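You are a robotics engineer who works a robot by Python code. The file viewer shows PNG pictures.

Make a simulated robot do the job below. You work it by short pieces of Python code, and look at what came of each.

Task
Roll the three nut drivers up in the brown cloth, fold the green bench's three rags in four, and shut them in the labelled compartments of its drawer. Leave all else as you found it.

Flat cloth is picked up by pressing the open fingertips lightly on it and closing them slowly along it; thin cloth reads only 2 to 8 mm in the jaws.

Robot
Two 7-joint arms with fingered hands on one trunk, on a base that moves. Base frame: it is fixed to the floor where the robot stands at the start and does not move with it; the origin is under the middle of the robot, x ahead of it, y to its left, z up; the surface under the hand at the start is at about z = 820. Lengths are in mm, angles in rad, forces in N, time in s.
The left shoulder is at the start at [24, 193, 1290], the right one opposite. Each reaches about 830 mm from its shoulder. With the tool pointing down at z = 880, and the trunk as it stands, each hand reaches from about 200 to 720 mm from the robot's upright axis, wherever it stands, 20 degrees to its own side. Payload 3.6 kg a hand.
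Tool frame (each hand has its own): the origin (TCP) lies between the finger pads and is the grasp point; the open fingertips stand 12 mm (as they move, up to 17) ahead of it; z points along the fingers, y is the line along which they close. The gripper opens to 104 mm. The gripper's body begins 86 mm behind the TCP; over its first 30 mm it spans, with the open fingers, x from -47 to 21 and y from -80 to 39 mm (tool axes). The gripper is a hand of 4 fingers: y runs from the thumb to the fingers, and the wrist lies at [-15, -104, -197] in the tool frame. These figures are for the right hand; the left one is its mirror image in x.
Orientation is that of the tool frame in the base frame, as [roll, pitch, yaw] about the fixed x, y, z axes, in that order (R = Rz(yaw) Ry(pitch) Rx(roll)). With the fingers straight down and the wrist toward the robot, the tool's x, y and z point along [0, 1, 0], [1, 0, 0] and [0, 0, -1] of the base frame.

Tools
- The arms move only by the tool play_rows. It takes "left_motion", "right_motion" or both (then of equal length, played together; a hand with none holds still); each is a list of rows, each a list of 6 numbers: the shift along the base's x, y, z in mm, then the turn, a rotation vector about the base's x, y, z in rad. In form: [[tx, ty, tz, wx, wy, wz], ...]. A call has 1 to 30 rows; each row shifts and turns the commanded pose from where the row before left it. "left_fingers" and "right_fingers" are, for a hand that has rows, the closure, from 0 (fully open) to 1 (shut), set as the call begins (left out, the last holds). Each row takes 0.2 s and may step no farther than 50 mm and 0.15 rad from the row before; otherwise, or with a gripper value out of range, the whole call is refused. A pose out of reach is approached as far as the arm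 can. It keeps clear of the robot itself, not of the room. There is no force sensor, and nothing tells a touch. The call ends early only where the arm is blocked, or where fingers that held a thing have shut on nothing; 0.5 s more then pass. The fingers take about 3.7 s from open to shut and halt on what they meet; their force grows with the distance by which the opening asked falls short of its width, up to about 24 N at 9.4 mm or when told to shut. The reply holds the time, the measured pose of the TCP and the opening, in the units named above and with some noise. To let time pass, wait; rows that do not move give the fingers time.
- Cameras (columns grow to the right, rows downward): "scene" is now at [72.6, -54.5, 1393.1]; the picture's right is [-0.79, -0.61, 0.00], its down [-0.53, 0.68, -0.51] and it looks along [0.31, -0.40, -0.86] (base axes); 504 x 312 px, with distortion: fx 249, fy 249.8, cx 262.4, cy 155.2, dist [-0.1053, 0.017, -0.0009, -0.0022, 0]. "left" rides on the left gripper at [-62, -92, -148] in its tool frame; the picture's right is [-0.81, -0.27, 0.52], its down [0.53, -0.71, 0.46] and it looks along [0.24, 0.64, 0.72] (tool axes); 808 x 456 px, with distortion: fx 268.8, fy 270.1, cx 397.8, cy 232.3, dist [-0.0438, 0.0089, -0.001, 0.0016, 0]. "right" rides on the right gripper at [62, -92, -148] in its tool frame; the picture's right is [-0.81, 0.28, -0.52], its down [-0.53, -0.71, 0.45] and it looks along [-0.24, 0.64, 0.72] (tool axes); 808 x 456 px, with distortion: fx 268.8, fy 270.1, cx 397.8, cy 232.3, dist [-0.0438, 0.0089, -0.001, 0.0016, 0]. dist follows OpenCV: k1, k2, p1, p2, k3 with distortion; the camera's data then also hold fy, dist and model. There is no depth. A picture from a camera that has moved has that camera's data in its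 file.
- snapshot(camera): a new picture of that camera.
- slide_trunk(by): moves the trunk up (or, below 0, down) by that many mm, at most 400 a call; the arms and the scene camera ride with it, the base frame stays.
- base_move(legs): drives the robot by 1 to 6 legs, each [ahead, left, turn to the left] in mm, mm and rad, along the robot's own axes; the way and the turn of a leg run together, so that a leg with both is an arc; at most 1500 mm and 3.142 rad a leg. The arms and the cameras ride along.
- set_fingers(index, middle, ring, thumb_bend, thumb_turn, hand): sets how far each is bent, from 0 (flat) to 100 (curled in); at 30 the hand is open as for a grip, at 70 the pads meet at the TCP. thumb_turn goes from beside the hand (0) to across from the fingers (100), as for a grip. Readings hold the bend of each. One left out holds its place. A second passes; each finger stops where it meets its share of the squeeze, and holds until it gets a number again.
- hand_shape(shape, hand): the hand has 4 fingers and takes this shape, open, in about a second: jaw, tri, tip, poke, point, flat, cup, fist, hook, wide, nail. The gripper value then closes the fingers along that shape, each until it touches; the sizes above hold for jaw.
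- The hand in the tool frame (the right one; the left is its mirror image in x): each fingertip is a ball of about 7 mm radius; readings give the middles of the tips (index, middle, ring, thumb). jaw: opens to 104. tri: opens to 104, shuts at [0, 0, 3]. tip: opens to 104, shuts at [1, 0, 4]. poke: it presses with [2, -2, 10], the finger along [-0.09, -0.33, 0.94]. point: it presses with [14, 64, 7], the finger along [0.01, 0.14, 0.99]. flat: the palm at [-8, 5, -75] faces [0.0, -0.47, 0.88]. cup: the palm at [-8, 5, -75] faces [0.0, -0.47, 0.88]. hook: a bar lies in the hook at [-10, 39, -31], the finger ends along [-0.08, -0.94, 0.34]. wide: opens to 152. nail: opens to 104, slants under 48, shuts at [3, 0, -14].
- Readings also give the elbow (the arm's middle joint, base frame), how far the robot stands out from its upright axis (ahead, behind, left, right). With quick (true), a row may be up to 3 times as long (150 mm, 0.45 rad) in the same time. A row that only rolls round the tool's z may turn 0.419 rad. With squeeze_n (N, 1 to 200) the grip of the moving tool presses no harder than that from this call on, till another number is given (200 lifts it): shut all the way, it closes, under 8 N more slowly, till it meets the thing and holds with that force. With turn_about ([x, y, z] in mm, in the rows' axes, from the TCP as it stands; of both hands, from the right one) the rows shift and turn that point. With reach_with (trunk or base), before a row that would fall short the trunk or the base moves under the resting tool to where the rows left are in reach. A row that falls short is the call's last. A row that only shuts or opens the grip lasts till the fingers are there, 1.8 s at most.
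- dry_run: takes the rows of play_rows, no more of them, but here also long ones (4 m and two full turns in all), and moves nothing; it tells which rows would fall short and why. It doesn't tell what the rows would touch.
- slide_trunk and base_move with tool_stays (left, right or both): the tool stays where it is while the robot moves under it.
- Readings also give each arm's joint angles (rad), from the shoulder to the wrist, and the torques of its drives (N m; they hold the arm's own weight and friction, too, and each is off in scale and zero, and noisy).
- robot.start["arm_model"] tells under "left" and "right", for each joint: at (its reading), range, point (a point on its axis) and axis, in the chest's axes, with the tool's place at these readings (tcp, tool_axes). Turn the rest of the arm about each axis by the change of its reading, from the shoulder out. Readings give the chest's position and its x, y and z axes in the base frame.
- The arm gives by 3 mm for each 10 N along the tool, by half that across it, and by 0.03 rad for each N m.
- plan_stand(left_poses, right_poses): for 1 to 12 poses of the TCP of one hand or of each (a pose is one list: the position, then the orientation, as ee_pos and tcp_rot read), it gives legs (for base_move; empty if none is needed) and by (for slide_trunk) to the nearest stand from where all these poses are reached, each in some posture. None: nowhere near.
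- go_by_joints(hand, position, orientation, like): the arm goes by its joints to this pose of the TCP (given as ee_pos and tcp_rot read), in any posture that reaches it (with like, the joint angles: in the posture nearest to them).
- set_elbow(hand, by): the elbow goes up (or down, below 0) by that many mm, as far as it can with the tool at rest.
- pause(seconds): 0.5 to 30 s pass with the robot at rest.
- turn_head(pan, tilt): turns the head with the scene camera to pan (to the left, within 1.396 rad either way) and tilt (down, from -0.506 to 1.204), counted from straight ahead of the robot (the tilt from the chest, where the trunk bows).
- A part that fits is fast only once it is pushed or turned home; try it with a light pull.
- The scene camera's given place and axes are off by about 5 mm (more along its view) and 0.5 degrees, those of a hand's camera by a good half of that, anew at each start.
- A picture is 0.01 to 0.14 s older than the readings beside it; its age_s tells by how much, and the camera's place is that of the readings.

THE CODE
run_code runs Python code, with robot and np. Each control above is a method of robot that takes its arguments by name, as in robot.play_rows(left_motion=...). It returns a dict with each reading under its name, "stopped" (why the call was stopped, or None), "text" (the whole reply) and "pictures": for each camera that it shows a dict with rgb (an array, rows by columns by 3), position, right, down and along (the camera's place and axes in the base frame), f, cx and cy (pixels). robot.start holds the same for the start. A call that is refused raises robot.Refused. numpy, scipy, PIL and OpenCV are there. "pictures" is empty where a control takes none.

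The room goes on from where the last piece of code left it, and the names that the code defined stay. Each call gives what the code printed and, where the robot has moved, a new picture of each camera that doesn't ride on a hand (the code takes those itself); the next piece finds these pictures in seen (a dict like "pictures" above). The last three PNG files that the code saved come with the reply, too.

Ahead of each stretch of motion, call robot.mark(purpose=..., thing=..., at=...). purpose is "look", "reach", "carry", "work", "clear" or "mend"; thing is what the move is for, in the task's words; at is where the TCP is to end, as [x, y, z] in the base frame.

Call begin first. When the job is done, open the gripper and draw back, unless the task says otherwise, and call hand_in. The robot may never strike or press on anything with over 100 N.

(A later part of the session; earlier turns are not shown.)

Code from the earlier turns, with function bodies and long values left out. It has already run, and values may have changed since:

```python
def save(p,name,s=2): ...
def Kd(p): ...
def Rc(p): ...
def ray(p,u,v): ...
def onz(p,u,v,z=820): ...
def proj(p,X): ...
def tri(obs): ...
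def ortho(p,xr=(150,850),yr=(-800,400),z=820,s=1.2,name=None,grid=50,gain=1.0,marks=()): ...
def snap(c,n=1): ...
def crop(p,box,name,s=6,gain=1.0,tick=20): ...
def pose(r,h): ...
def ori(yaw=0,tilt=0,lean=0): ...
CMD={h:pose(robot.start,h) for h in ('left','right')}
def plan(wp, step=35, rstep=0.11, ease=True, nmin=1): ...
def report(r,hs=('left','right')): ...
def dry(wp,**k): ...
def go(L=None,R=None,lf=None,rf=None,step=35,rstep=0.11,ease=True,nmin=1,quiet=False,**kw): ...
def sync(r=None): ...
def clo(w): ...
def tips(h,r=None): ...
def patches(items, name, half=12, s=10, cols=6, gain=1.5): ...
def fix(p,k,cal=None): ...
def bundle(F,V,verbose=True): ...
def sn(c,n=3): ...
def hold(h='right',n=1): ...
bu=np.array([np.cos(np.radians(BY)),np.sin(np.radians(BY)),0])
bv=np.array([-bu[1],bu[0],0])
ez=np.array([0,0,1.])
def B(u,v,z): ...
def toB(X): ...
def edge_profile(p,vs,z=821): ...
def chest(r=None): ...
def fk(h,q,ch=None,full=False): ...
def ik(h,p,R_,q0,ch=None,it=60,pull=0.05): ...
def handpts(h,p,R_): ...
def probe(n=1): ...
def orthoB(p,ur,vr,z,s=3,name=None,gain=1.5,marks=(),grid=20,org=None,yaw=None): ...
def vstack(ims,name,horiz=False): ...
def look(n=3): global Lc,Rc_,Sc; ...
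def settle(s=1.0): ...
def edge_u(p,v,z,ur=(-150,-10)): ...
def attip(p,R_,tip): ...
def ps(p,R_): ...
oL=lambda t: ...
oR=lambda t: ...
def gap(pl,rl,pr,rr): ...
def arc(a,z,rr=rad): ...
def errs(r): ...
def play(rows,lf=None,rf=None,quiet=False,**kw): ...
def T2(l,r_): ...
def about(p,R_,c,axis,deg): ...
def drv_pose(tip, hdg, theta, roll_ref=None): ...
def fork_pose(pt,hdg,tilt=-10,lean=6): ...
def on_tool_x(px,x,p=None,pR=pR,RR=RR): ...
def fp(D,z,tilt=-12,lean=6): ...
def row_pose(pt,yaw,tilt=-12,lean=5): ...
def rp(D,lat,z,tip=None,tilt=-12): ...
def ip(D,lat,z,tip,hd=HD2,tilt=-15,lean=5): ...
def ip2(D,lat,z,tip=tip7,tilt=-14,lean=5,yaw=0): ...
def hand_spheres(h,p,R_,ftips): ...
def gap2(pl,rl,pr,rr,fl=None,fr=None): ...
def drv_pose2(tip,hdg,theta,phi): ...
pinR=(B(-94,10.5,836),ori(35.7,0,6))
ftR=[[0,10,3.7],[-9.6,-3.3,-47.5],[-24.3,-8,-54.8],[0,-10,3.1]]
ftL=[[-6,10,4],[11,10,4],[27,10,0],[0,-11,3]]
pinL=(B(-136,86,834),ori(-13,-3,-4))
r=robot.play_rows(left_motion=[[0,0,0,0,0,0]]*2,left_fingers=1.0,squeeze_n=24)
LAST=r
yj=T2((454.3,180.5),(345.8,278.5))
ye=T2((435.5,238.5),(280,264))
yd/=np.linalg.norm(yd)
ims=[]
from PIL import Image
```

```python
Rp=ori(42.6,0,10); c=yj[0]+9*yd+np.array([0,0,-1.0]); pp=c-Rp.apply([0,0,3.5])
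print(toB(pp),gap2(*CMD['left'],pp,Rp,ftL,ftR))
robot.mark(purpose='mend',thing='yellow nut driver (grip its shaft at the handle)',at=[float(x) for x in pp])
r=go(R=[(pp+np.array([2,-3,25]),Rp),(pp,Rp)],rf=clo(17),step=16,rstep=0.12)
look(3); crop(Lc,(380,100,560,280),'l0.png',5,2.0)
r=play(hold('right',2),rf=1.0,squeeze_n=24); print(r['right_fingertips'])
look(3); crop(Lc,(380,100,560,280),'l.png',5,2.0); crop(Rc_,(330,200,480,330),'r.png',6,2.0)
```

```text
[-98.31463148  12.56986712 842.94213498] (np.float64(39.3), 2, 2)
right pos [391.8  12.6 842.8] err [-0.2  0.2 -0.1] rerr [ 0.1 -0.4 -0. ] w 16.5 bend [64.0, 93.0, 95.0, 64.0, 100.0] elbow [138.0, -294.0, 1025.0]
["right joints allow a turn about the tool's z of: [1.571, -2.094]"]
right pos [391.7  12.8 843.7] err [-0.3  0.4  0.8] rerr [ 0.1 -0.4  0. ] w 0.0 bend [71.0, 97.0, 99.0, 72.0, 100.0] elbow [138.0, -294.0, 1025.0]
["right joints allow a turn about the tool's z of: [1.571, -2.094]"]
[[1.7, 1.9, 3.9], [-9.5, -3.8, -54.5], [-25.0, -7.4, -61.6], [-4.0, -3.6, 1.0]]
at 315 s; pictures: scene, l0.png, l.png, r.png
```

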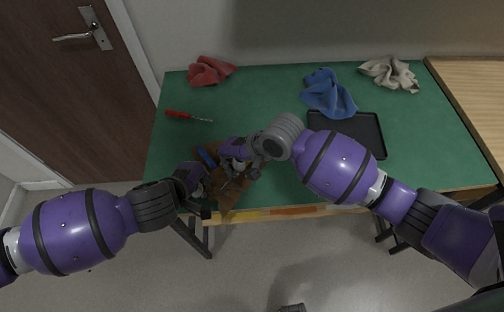

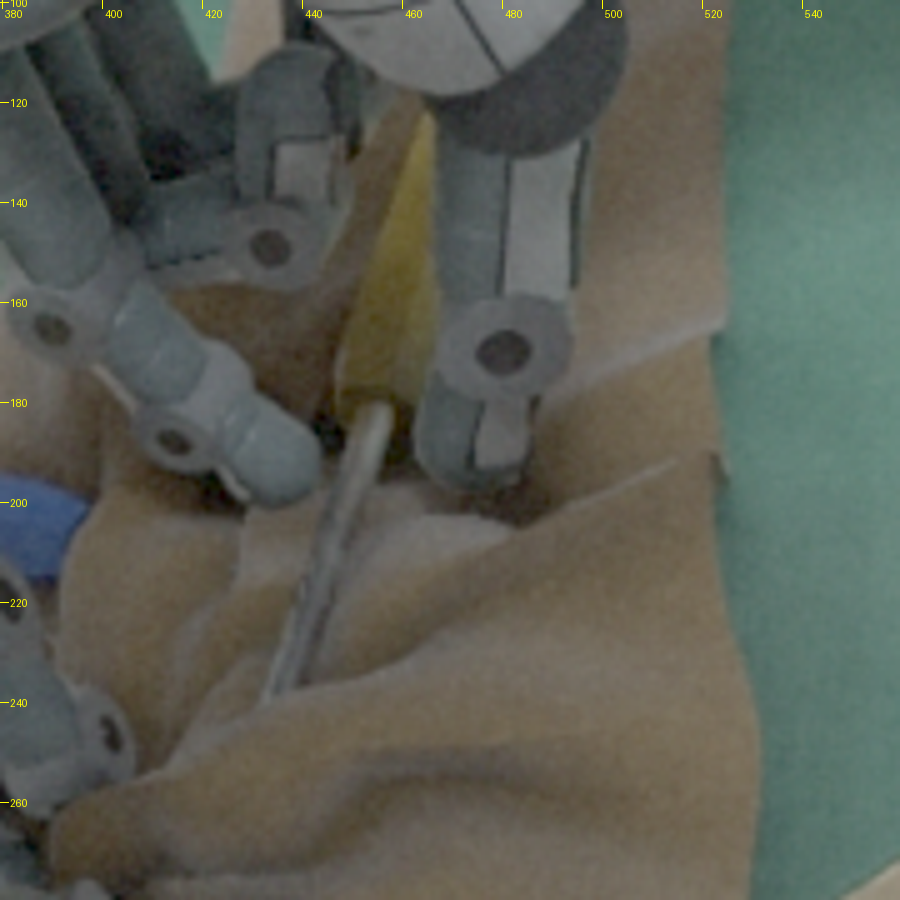

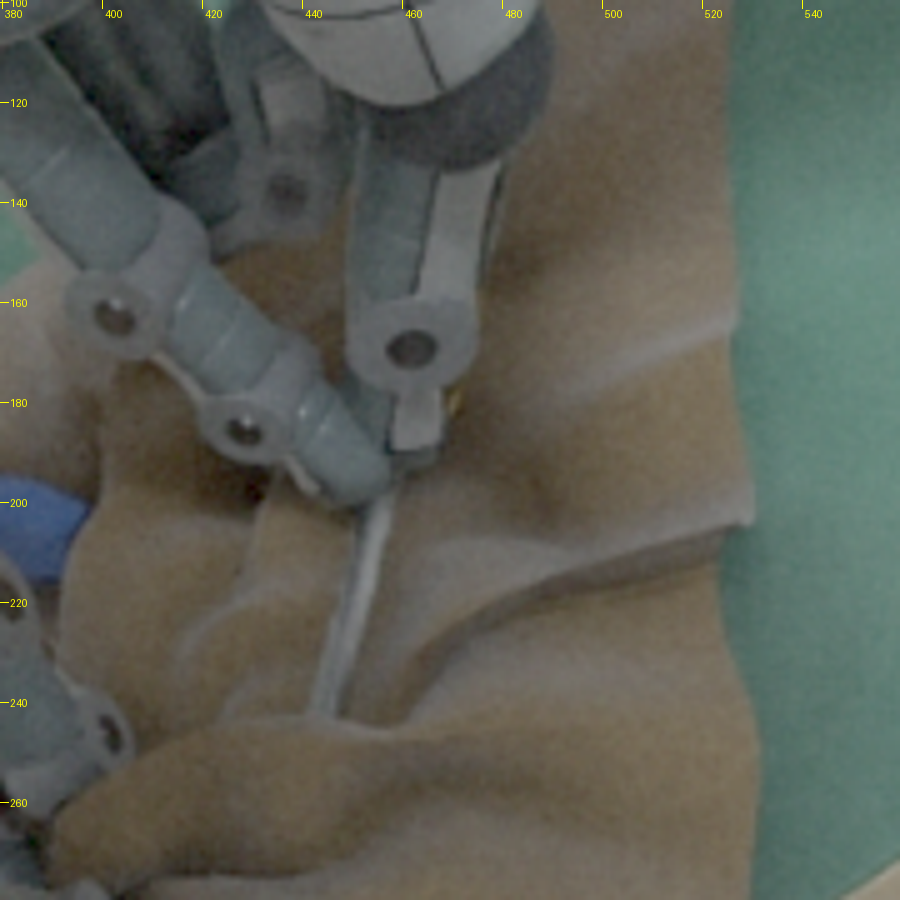

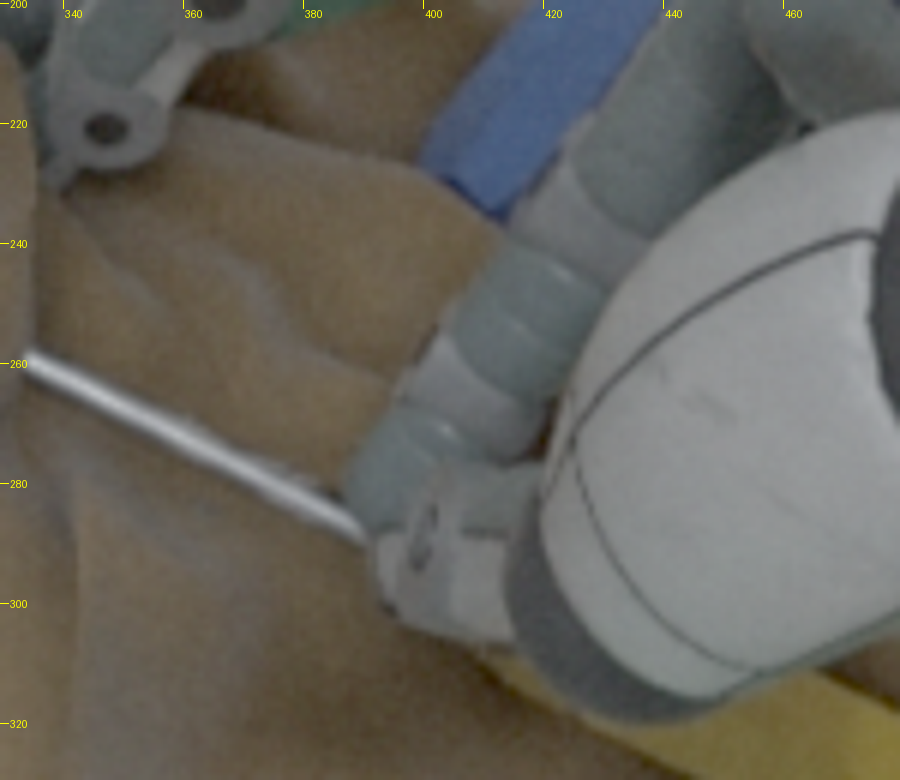

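```python
robot.mark(purpose='mend',thing='yellow nut driver (raise its shaft for a deeper grip)',at=[float(x) for x in pp])
r=play(hold('right',1),rf=clo(22),quiet=True)
r=go(L=[(pinL[0]+np.array([0,3,24]),pinL[1])],step=10)
look(4); crop(Lc,(380,100,560,300),'l.png',5,2.0); crop(Rc_,(280,180,480,340),'r.png',6,2.0)
```

```text
left pos [363.9  93.  856.9] err [-0.   0.  -1.1] rerr [ 0.3 -0.2 -0.3] w 0.0 bend [69.0, 68.0, 72.0, 70.0, 100.0] elbow [159.0, 407.0, 1123.0]
["left joints allow a turn about the tool's z of: [0.873, -1.92]"]
at 318 s; pictures: scene, l.png, r.png
```

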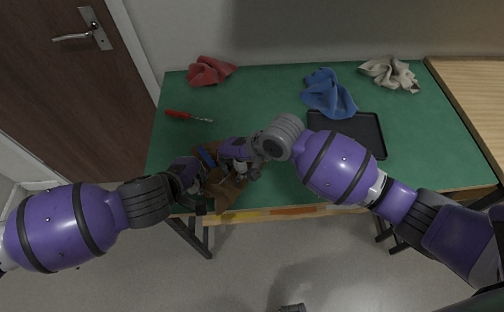

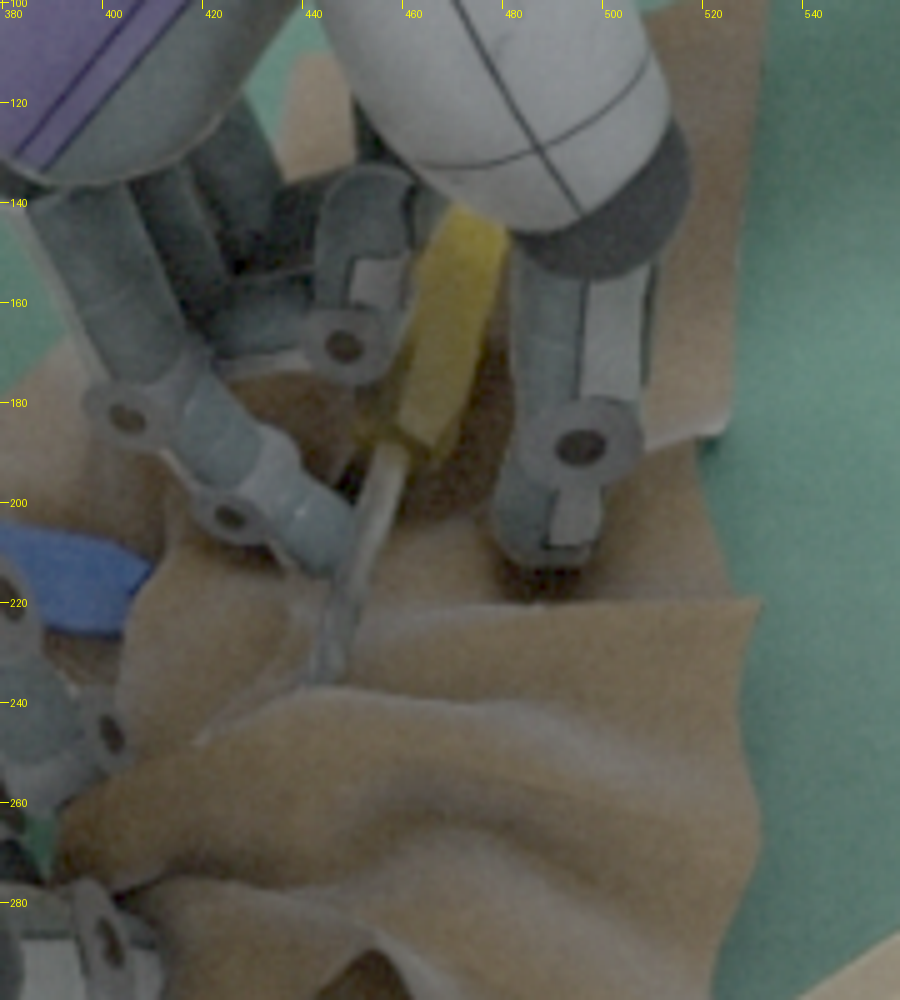

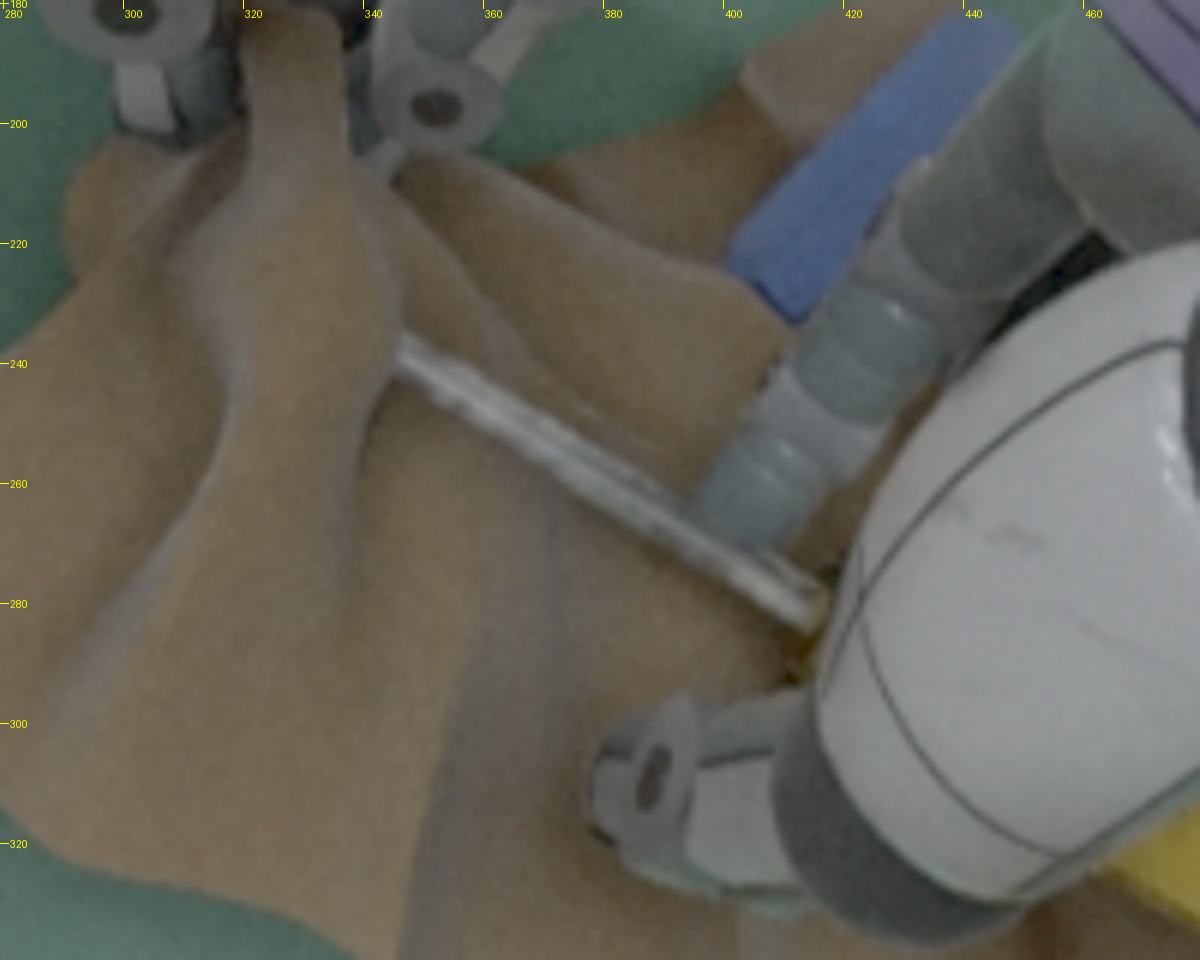

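```python
look(3); a=crop(Lc,(400,140,520,260),'l.png',8,2.0); b=crop(Rc_,(330,210,450,330),'r.png',8,2.0); vstack([a,b],'o.png',True)
import os; os.remove('l.png'); os.remove('r.png')
```

```text
at 318 s; pictures: o.png
```

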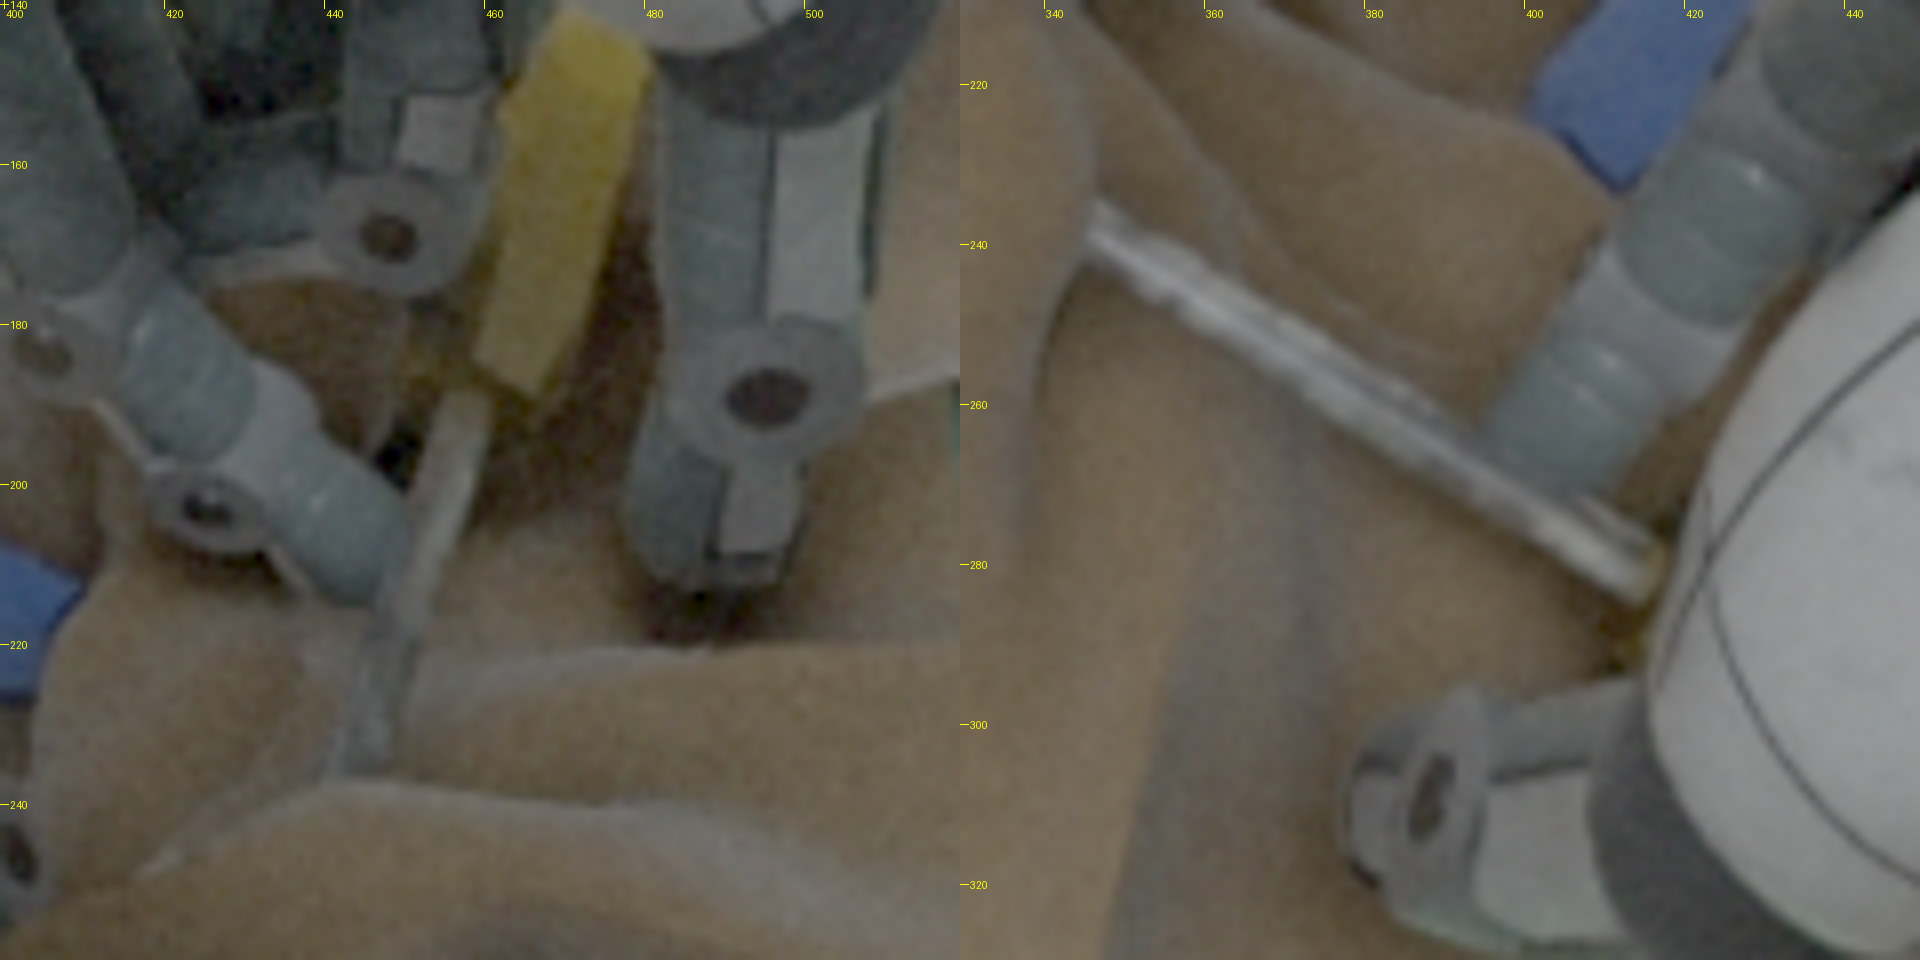

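```python
yj=T2((457.5,190),(415,281.5)); ye=T2((444,235),(346,237.5)); pR,RR=pose(LAST,'right') if 'right_ee_pos' in LAST else CMD['right']
print(toB(yj[0]),yj[1],toB(ye[0]),ye[1]); print(RR.inv().apply(yj[0]-pR),RR.inv().apply(ye[0]-pR)); print(LAST['right_fingertips'])
yd=ye[0]-yj[0]; yd/=np.linalg.norm(yd); print(yd,np.degrees(np.arctan2(yd[1],yd[0])),np.degrees(np.arcsin(yd[2])))
```

```text
[-87.66720945  10.22889488 844.70534205] [1.0, 1.0] [-134.21671592   40.73848796  865.26520998] [0.8, 0.8]
[-9.22859324  4.89666707 -3.39838358] [ 48.72728451  -1.65039398 -14.29114345]
[[0.0, 18.4, 3.6], [-8.6, -3.9, -46.2], [-24.5, -6.8, -55.9], [-0.5, -18.9, 3.5]]
[-0.71285013  0.6097301   0.34651682] 139.45826533504243 20.274415368212328
at 318 s; pictures: none, as the robot has not moved
```

```python
dP=0.35*bu-0.937*bv
for yl,tl,ll in ((-5,-3,-8),(-10,-3,-8),(-5,-15,-8)):
    pl=(B(-136,86,832),ori(yl,tl,ll))
    for yr,tr,lr in ((13,0,8),(18,8,8),(18,15,8)):
        print((yl,tl,ll),(yr,tr,lr),[gap2(*pl,pl[0]+L_*dP+np.array([0,0,10]),ori(yr,tr,lr),ftL,ftR)[0] for L_ in (90,105)])
```

```text
(-5, -3, -8) (13, 0, 8) [np.float64(2.8), np.float64(16.5)]
(-5, -3, -8) (18, 8, 8) [np.float64(20.7), np.float64(32.5)]
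(-5, -3, -8) (18, 15, 8) [np.float64(35.6), np.float64(45.1)]
(-10, -3, -8) (13, 0, 8) [np.float64(11.4), np.float64(25.4)]
(-10, -3, -8) (18, 8, 8) [np.float64(28.1), np.float64(40.5)]
(-10, -3, -8) (18, 15, 8) [np.float64(41.6), np.float64(52.0)]
(-5, -15, -8) (13, 0, 8) [np.float64(33.2), np.float64(43.7)]
(-5, -15, -8) (18, 8, 8) [np.float64(54.4), np.float64(63.7)]
(-5, -15, -8) (18, 15, 8) [np.float64(61.2), np.float64(76.1)]
at 318 s; pictures: none, as the robot has not moved
```

```python
plp=B(-134,88,826); Rlp=ori(-7,-2,-6)
base_=B(-134,88,840)
def yp(L_): return (base_+L_*dP,ori(16,10,6))
robot.mark(purpose='mend',thing='yellow nut driver (pull its socket back through the cloth)',at=[float(x) for x in yp(110)[0]])
r=play(hold('right',2),rf=1.0,squeeze_n=22); print(r['right_fingertips'])
r=go(L=[(plp+np.array([0,0,12]),Rlp),(plp,Rlp)],R=[((CMD['right'][0]+yp(90)[0])/2+np.array([0,0,4]),ori(28,5,8)),yp(92)],step=8,rstep=0.08)
look(3); a=crop(Lc,(370,120,560,310),'o.png',5,2.0); b=crop(Rc_,(290,170,480,360),'o.png',5,2.0); vstack([a,b],'o.png',True)
```

```text
right pos [391.9  12.7 842.6] err [-0.1  0.3 -0.3] rerr [ 0.1 -0.4 -0. ] w 0.0 bend [71.0, 95.0, 97.0, 70.0, 100.0] elbow [138.0, -294.0, 1025.0]
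["right joints allow a turn about the tool's z of: [1.571, -2.094]"]
[[3.0, 4.0, 3.1], [-6.8, -4.8, -49.2], [-25.3, -7.2, -58.9], [-2.2, -1.9, 1.6]]
left pos [367.1  90.4 834.3] err [ 0.9 -1.3  8.3] rerr [-0.  -0.8 -0.3] w 0.0 bend [69.0, 69.0, 72.0, 70.0, 100.0] elbow [154.0, 397.0, 1105.0]
right pos [386.    2.4 840.2] err [-1.2  0.3  0.2] rerr [-0.4 -0.2  0.1] w 0.0 bend [72.0, 100.0, 100.0, 70.0, 100.0] elbow [128.0, -253.0, 1008.0]
["left joints allow a turn about the tool's z of: [1.222, -0.698]", "right joints allow a turn about the tool's z of: [1.047, -2.269]"]
at 322 s; pictures: scene, o.png
```

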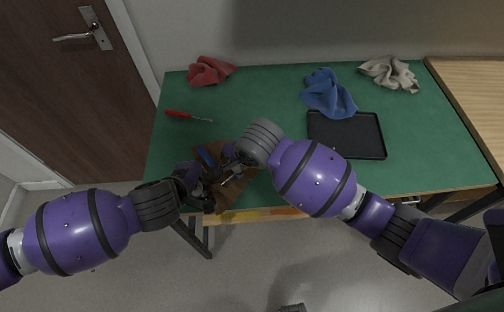

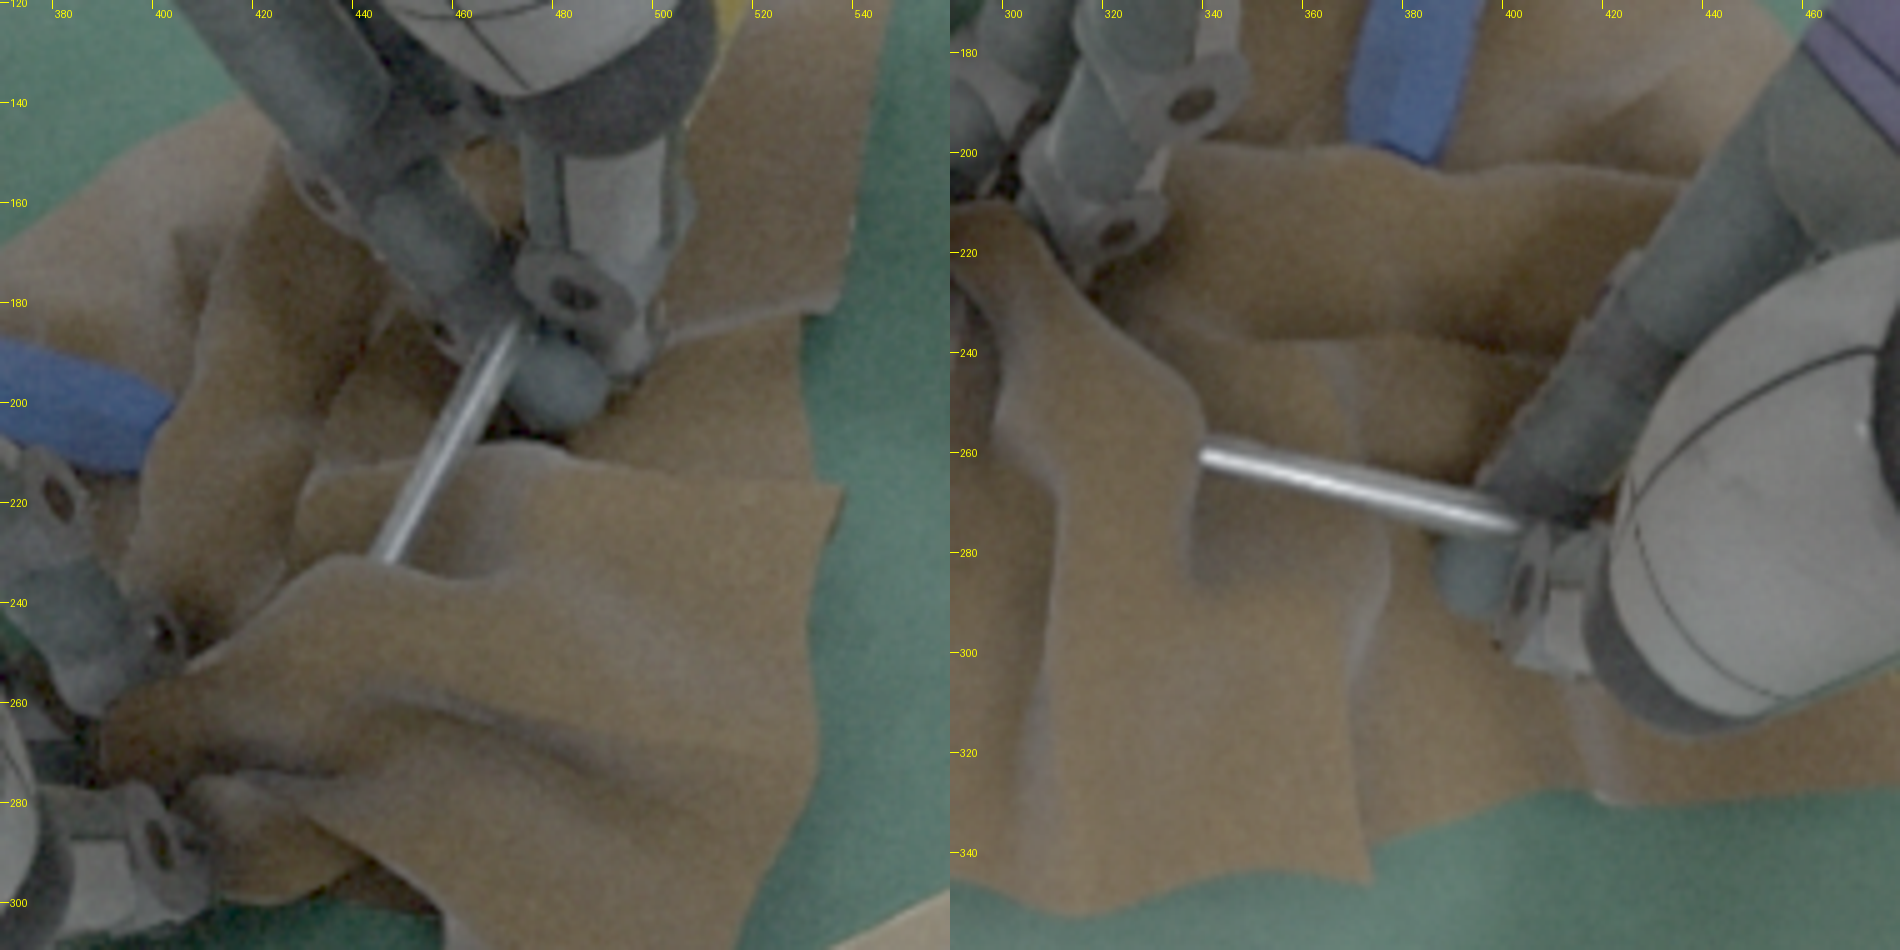

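```python
def load(r,h,d): 
    p,_=pose(r,h); return float(np.dot(p-CMD[h][0],d))
hist=[]
for L_ in (99,104,108,112,116,120):
    r=go(R=[yp(L_)],step=6,quiet=True)
    eR=-load(r,'right',dP); eL=load(r,'left',dP)
    print(L_,'right',round(eR,1),'left',round(eL,1),'lz',round(load(r,'left',ez),1),r['left_bend'],r['right_bend'],r['stopped'])
    hist.append(eR)
    if r['stopped'] or eR>8.3 or (len(hist)>1 and eR<max(hist)-1.5): break
look(3); a=crop(Lc,(370,120,560,310),'o.png',5,2.0); b=crop(Rc_,(290,170,480,360),'o.png',5,2.0); vstack([a,b],'o.png',True)
```

```text
99 right 2.7 left 1.6 lz 8.3 [69.0, 69.0, 72.0, 70.0, 100.0] [72.0, 100.0, 100.0, 71.0, 100.0] None
104 right 3.9 left 1.8 lz 8.3 [68.0, 69.0, 72.0, 70.0, 100.0] [72.0, 100.0, 100.0, 71.0, 100.0] None
108 right 4.4 left 2.0 lz 8.3 [68.0, 70.0, 72.0, 70.0, 100.0] [72.0, 100.0, 100.0, 71.0, 100.0] None
112 right 6.1 left 2.8 lz 8.3 [68.0, 70.0, 72.0, 70.0, 100.0] [72.0, 100.0, 100.0, 71.0, 100.0] None
116 right 0.7 left 3.0 lz 8.2 [68.0, 70.0, 72.0, 70.0, 100.0] [72.0, 100.0, 100.0, 71.0, 100.0] None
at 326 s; pictures: scene, o.png
```

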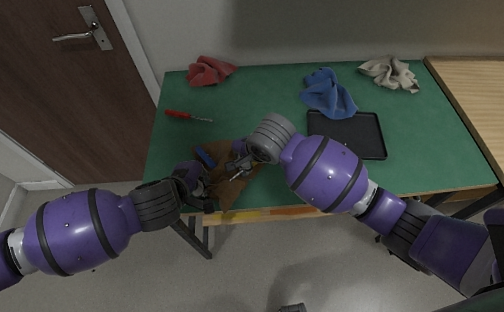

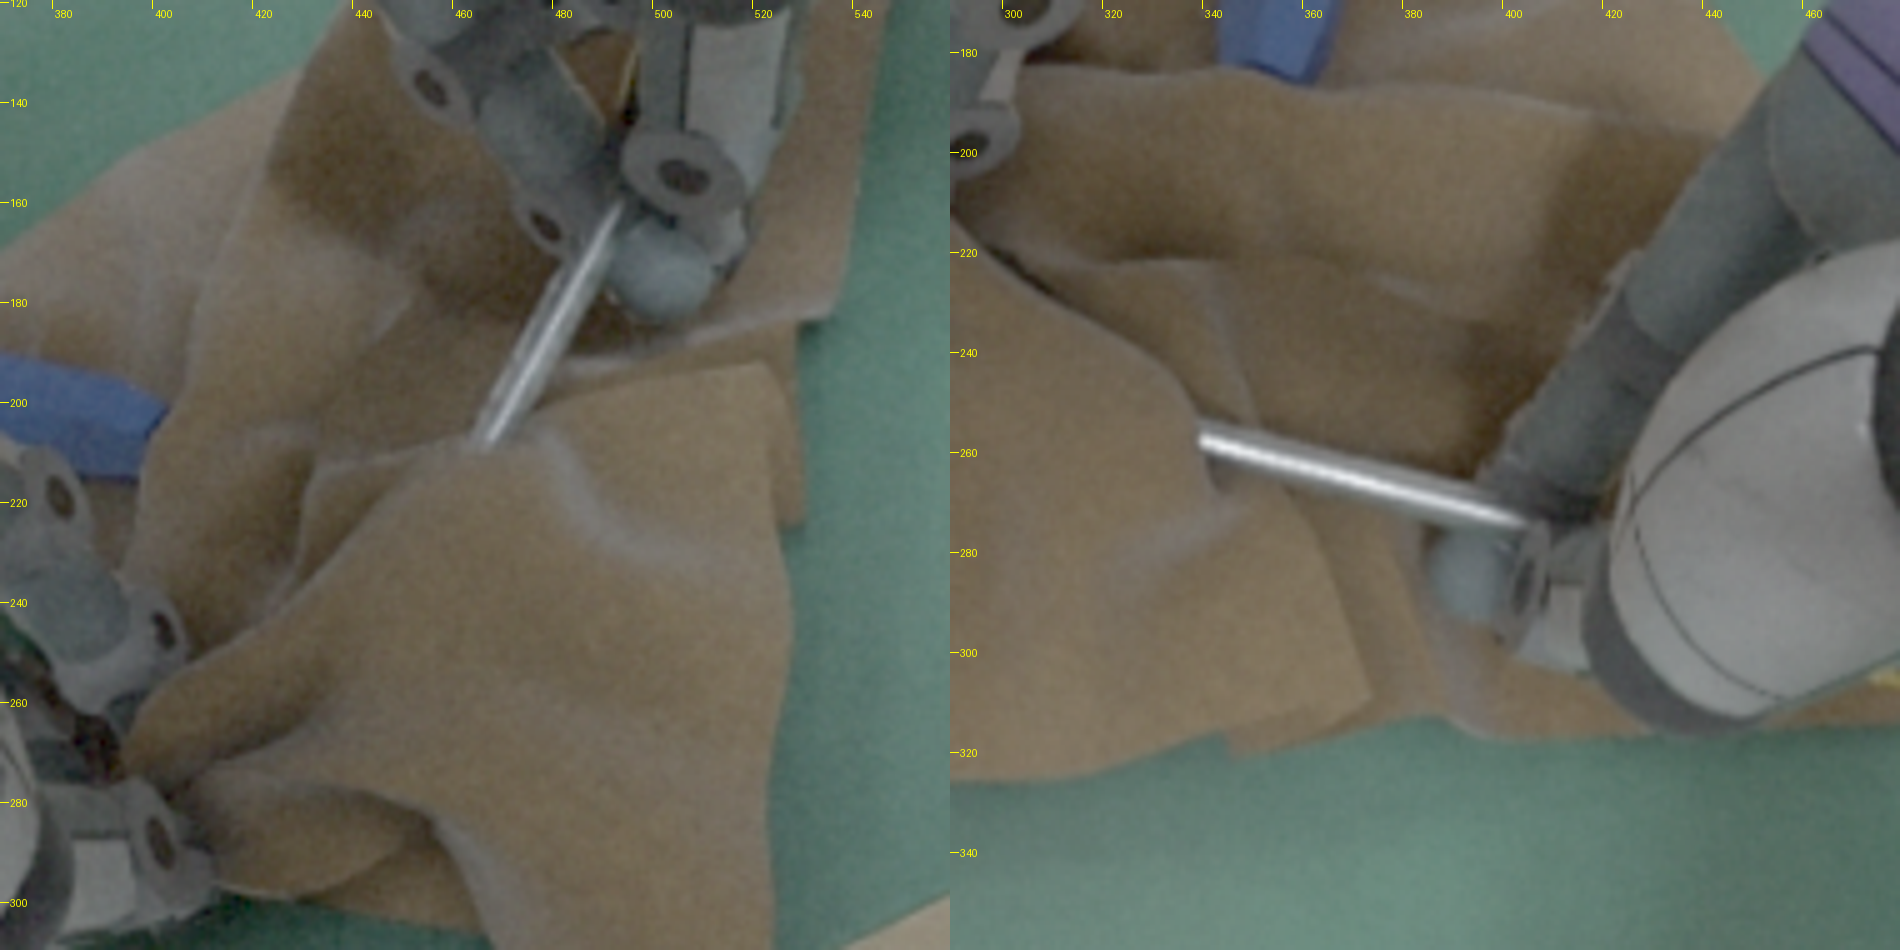

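```python
pl2=B(-134,88,0)+23*dP; Rl2=ori(-3,0,-3)
def lp(z): q=pl2.copy(); q[2]=z; return (q,Rl2)
print(gap2(*lp(834),*CMD['right']))
robot.mark(purpose='mend',thing='brown cloth (deeper hold beside the yellow socket)',at=[float(x) for x in lp(818)[0]])
r=go(L=[(plp+np.array([0,0,12]),Rlp)],lf=clo(40),step=8,nmin=3,quiet=True)
r=go(L=[(plp+np.array([0,0,34]),Rlp),lp(862),lp(836)],step=12)
look(3); a=crop(Lc,(350,120,560,330),'o.png',4,2.0); b=crop(Rc_,(250,150,460,360),'o.png',4,2.0); vstack([a,b],'o.png',True)
```

```text
(np.float64(5.5), 28, 28)
left pos [370.9  68.5 836.9] err [-0.5 -0.8  0.9] rerr [ 0.2 -0.2 -0.4] w 41.4 bend [55.0, 55.0, 55.0, 54.0, 100.0] elbow [175.0, 367.0, 1093.0]
["left joints allow a turn about the tool's z of: [1.047, -0.524]"]
at 329 s; pictures: scene, o.png
```

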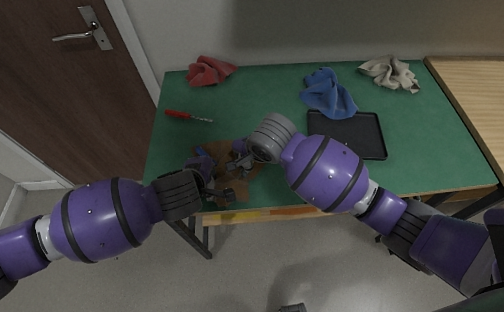

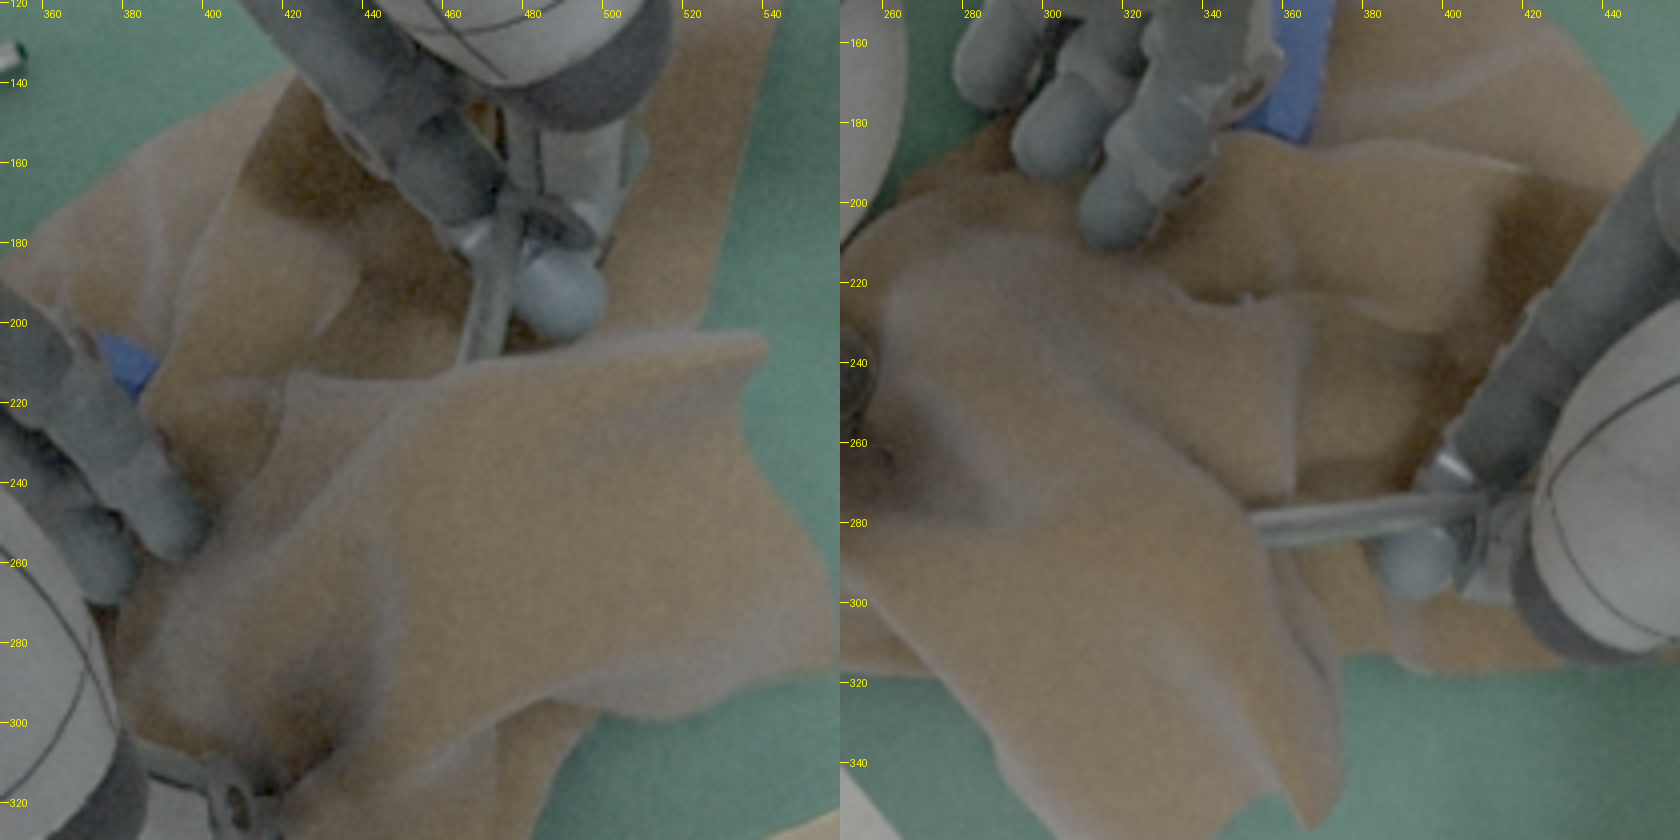

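```python
r=play(hold('left',3),lf=1.0,squeeze_n=24)
r=go(L=[lp(819)],step=5)
robot.mark(purpose='mend',thing='yellow nut driver (pull its socket back through the cloth)',at=[float(x) for x in yp(140)[0]])
print('start',round(-load(r,'right',dP),1),round(load(r,'left',dP),1))
look(3); a=crop(Lc,(350,120,560,330),'o.png',4,2.0); b=crop(Rc_,(250,150,460,360),'o.png',4,2.0); vstack([a,b],'o.png',True)
```

```text
left pos [370.2  68.6 837. ] err [-1.2 -0.7  1. ] rerr [ 0.2 -0.1 -0.5] w 0.0 bend [70.0, 71.0, 72.0, 70.0, 100.0] elbow [175.0, 367.0, 1093.0]
["left joints allow a turn about the tool's z of: [1.047, -0.524]"]
left pos [373.   67.2 836.5] err [ 1.6 -2.1 17.5] rerr [-0.1  0.2 -0.7] w 0.0 bend [70.0, 71.0, 72.0, 70.0, 100.0] elbow [178.0, 367.0, 1095.0]
STOPPED stopped in row 4 (left hand): the arm was blocked; the commanded pose is now the measured one
["left joints allow a turn about the tool's z of: [1.047, -0.349]", 'stopped in row 4 (left hand): the arm was blocked; the commanded pose is now the measured one']
start -0.0 0.0
at 334 s; pictures: scene, o.png
```

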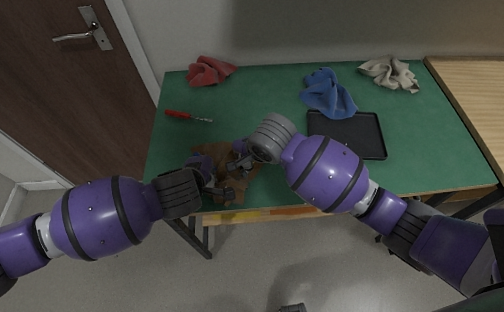

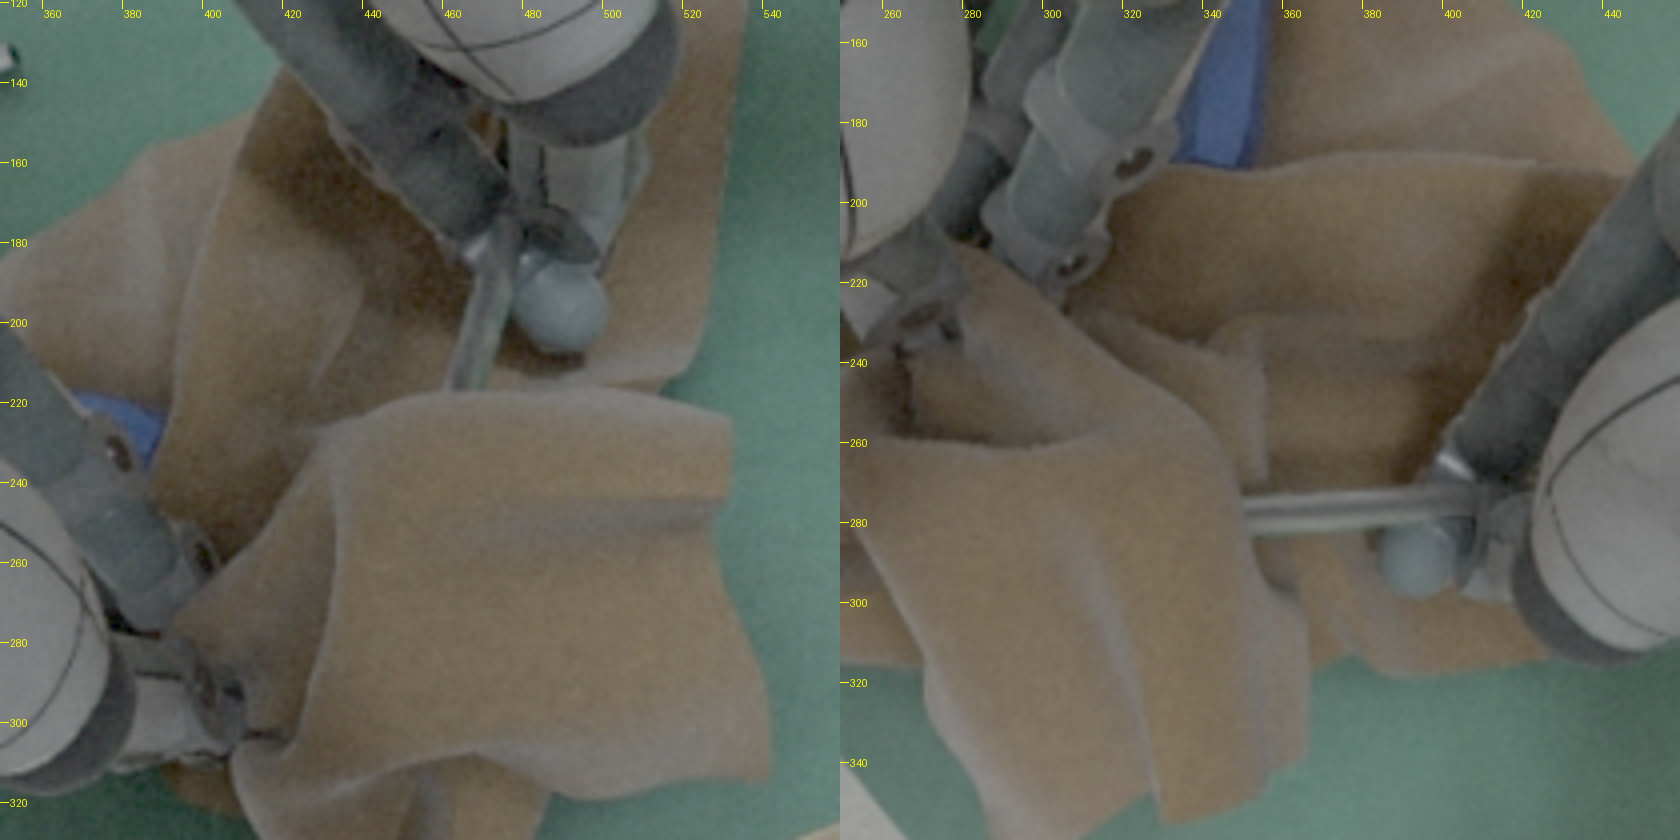

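```python
pLc,RLc=CMD['left']; print(toB(pLc))
for dz in (-8,-15):
    r=go(L=[(pLc+np.array([0,0,dz]),RLc)],step=3,quiet=True); print(round(load(r,'left',ez),1),r['stopped'])
l0=load(r,'left',dP); hist=[]
for L_ in (122,127,131,135,139,143):
    r=go(R=[yp(L_)],step=6,quiet=True)
    eR=-load(r,'right',dP); eL=load(r,'left',dP)-l0
    print(L_,'right',round(eR,1),'left',round(eL,1),'lz',round(load(r,'left',ez),1),r['left_bend'],r['right_bend'],r['stopped'])
    hist.append(eR)
    if r['stopped'] or eR>9 or (len(hist)>1 and eR<max(hist)-1.5): break
look(3); a=crop(Lc,(350,120,560,330),'o.png',4,2.0); b=crop(Rc_,(250,150,460,360),'o.png',4,2.0); vstack([a,b],'o.png',True)
```

```text
[-124.10842722   64.55345299  836.5       ]
7.1 None
13.7 None
122 right 0.2 left 0.0 lz 13.7 [70.0, 71.0, 72.0, 70.0, 100.0] [74.0, 100.0, 100.0, 75.0, 100.0] None
127 right 0.8 left 0.0 lz 13.7 [70.0, 71.0, 72.0, 70.0, 100.0] [74.0, 100.0, 100.0, 75.0, 100.0] None
131 right 0.4 left 0.1 lz 13.7 [70.0, 71.0, 72.0, 70.0, 100.0] [74.0, 100.0, 100.0, 76.0, 100.0] None
135 right 0.7 left 0.1 lz 13.7 [70.0, 71.0, 72.0, 70.0, 100.0] [74.0, 100.0, 100.0, 76.0, 100.0] None
139 right 1.0 left 0.1 lz 13.7 [70.0, 71.0, 72.0, 70.0, 100.0] [74.0, 100.0, 100.0, 76.0, 100.0] None
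143 right 0.9 left 0.3 lz 13.7 [70.0, 71.0, 72.0, 70.0, 100.0] [74.0, 100.0, 100.0, 76.0, 100.0] None
at 341 s; pictures: scene, o.png
```

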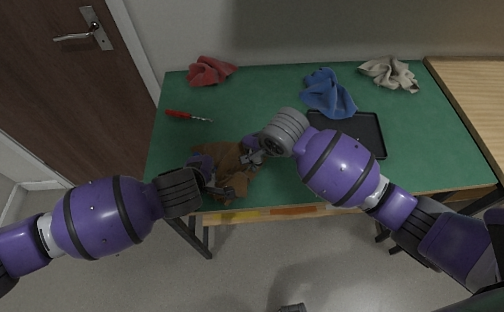

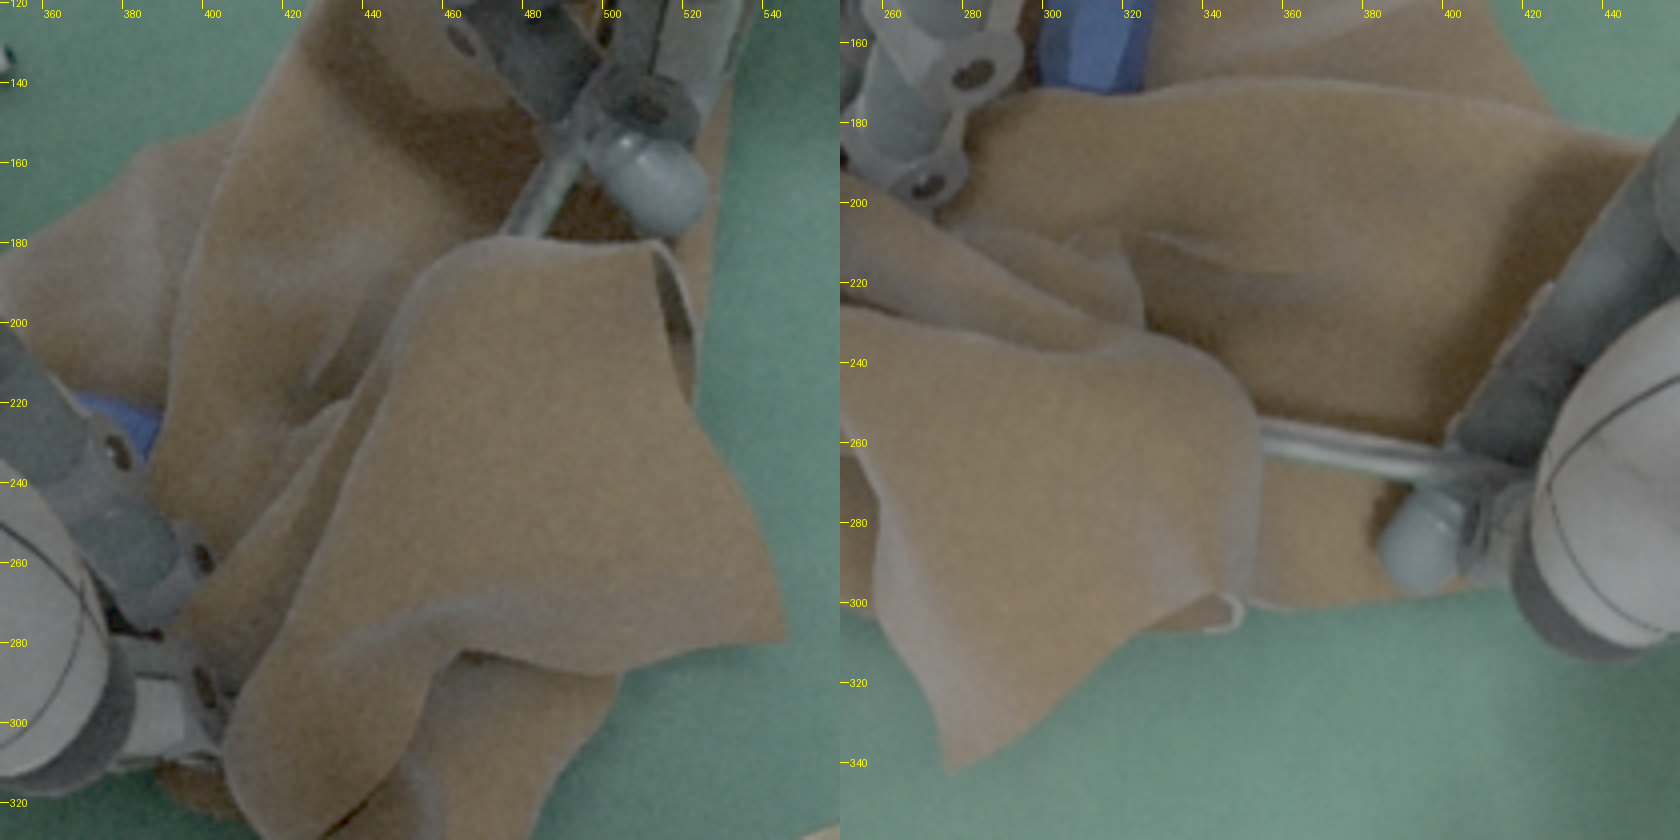

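```python
hist=[]
for L_ in (149,154,158,162,166,170,174):
    r=go(R=[yp(L_)],step=6,quiet=True)
    eR=-load(r,'right',dP); eL=load(r,'left',dP)-l0
    print(L_,'right',round(eR,1),'left',round(eL,1),'lz',round(load(r,'left',ez),1),r['left_bend'],r['right_bend'],r['stopped'])
    hist.append(eR)
    if r['stopped'] or eR>9 or (len(hist)>1 and eR<max(hist)-1.5): break
look(3); a=crop(Lc,(350,100,560,330),'o.png',4,2.0); b=crop(Rc_,(220,130,460,360),'o.png',4,2.0); vstack([a,b],'o.png',True)
```

```text
149 right 1.9 left 0.5 lz 13.8 [70.0, 71.0, 72.0, 70.0, 100.0] [73.0, 100.0, 100.0, 75.0, 100.0] None
154 right 3.1 left 0.8 lz 13.8 [70.0, 71.0, 72.0, 70.0, 100.0] [73.0, 100.0, 100.0, 74.0, 100.0] None
158 right 2.3 left 1.8 lz 13.8 [70.0, 71.0, 72.0, 70.0, 100.0] [73.0, 100.0, 100.0, 74.0, 100.0] None
162 right 3.0 left 2.1 lz 13.8 [70.0, 71.0, 72.0, 70.0, 100.0] [73.0, 100.0, 100.0, 73.0, 100.0] None
166 right 3.2 left 2.6 lz 13.8 [70.0, 71.0, 72.0, 70.0, 100.0] [73.0, 100.0, 100.0, 74.0, 100.0] None
170 right 0.2 left 2.2 lz 13.7 [70.0, 71.0, 72.0, 70.0, 100.0] [74.0, 100.0, 100.0, 74.0, 100.0] None
at 345 s; pictures: scene, o.png
```

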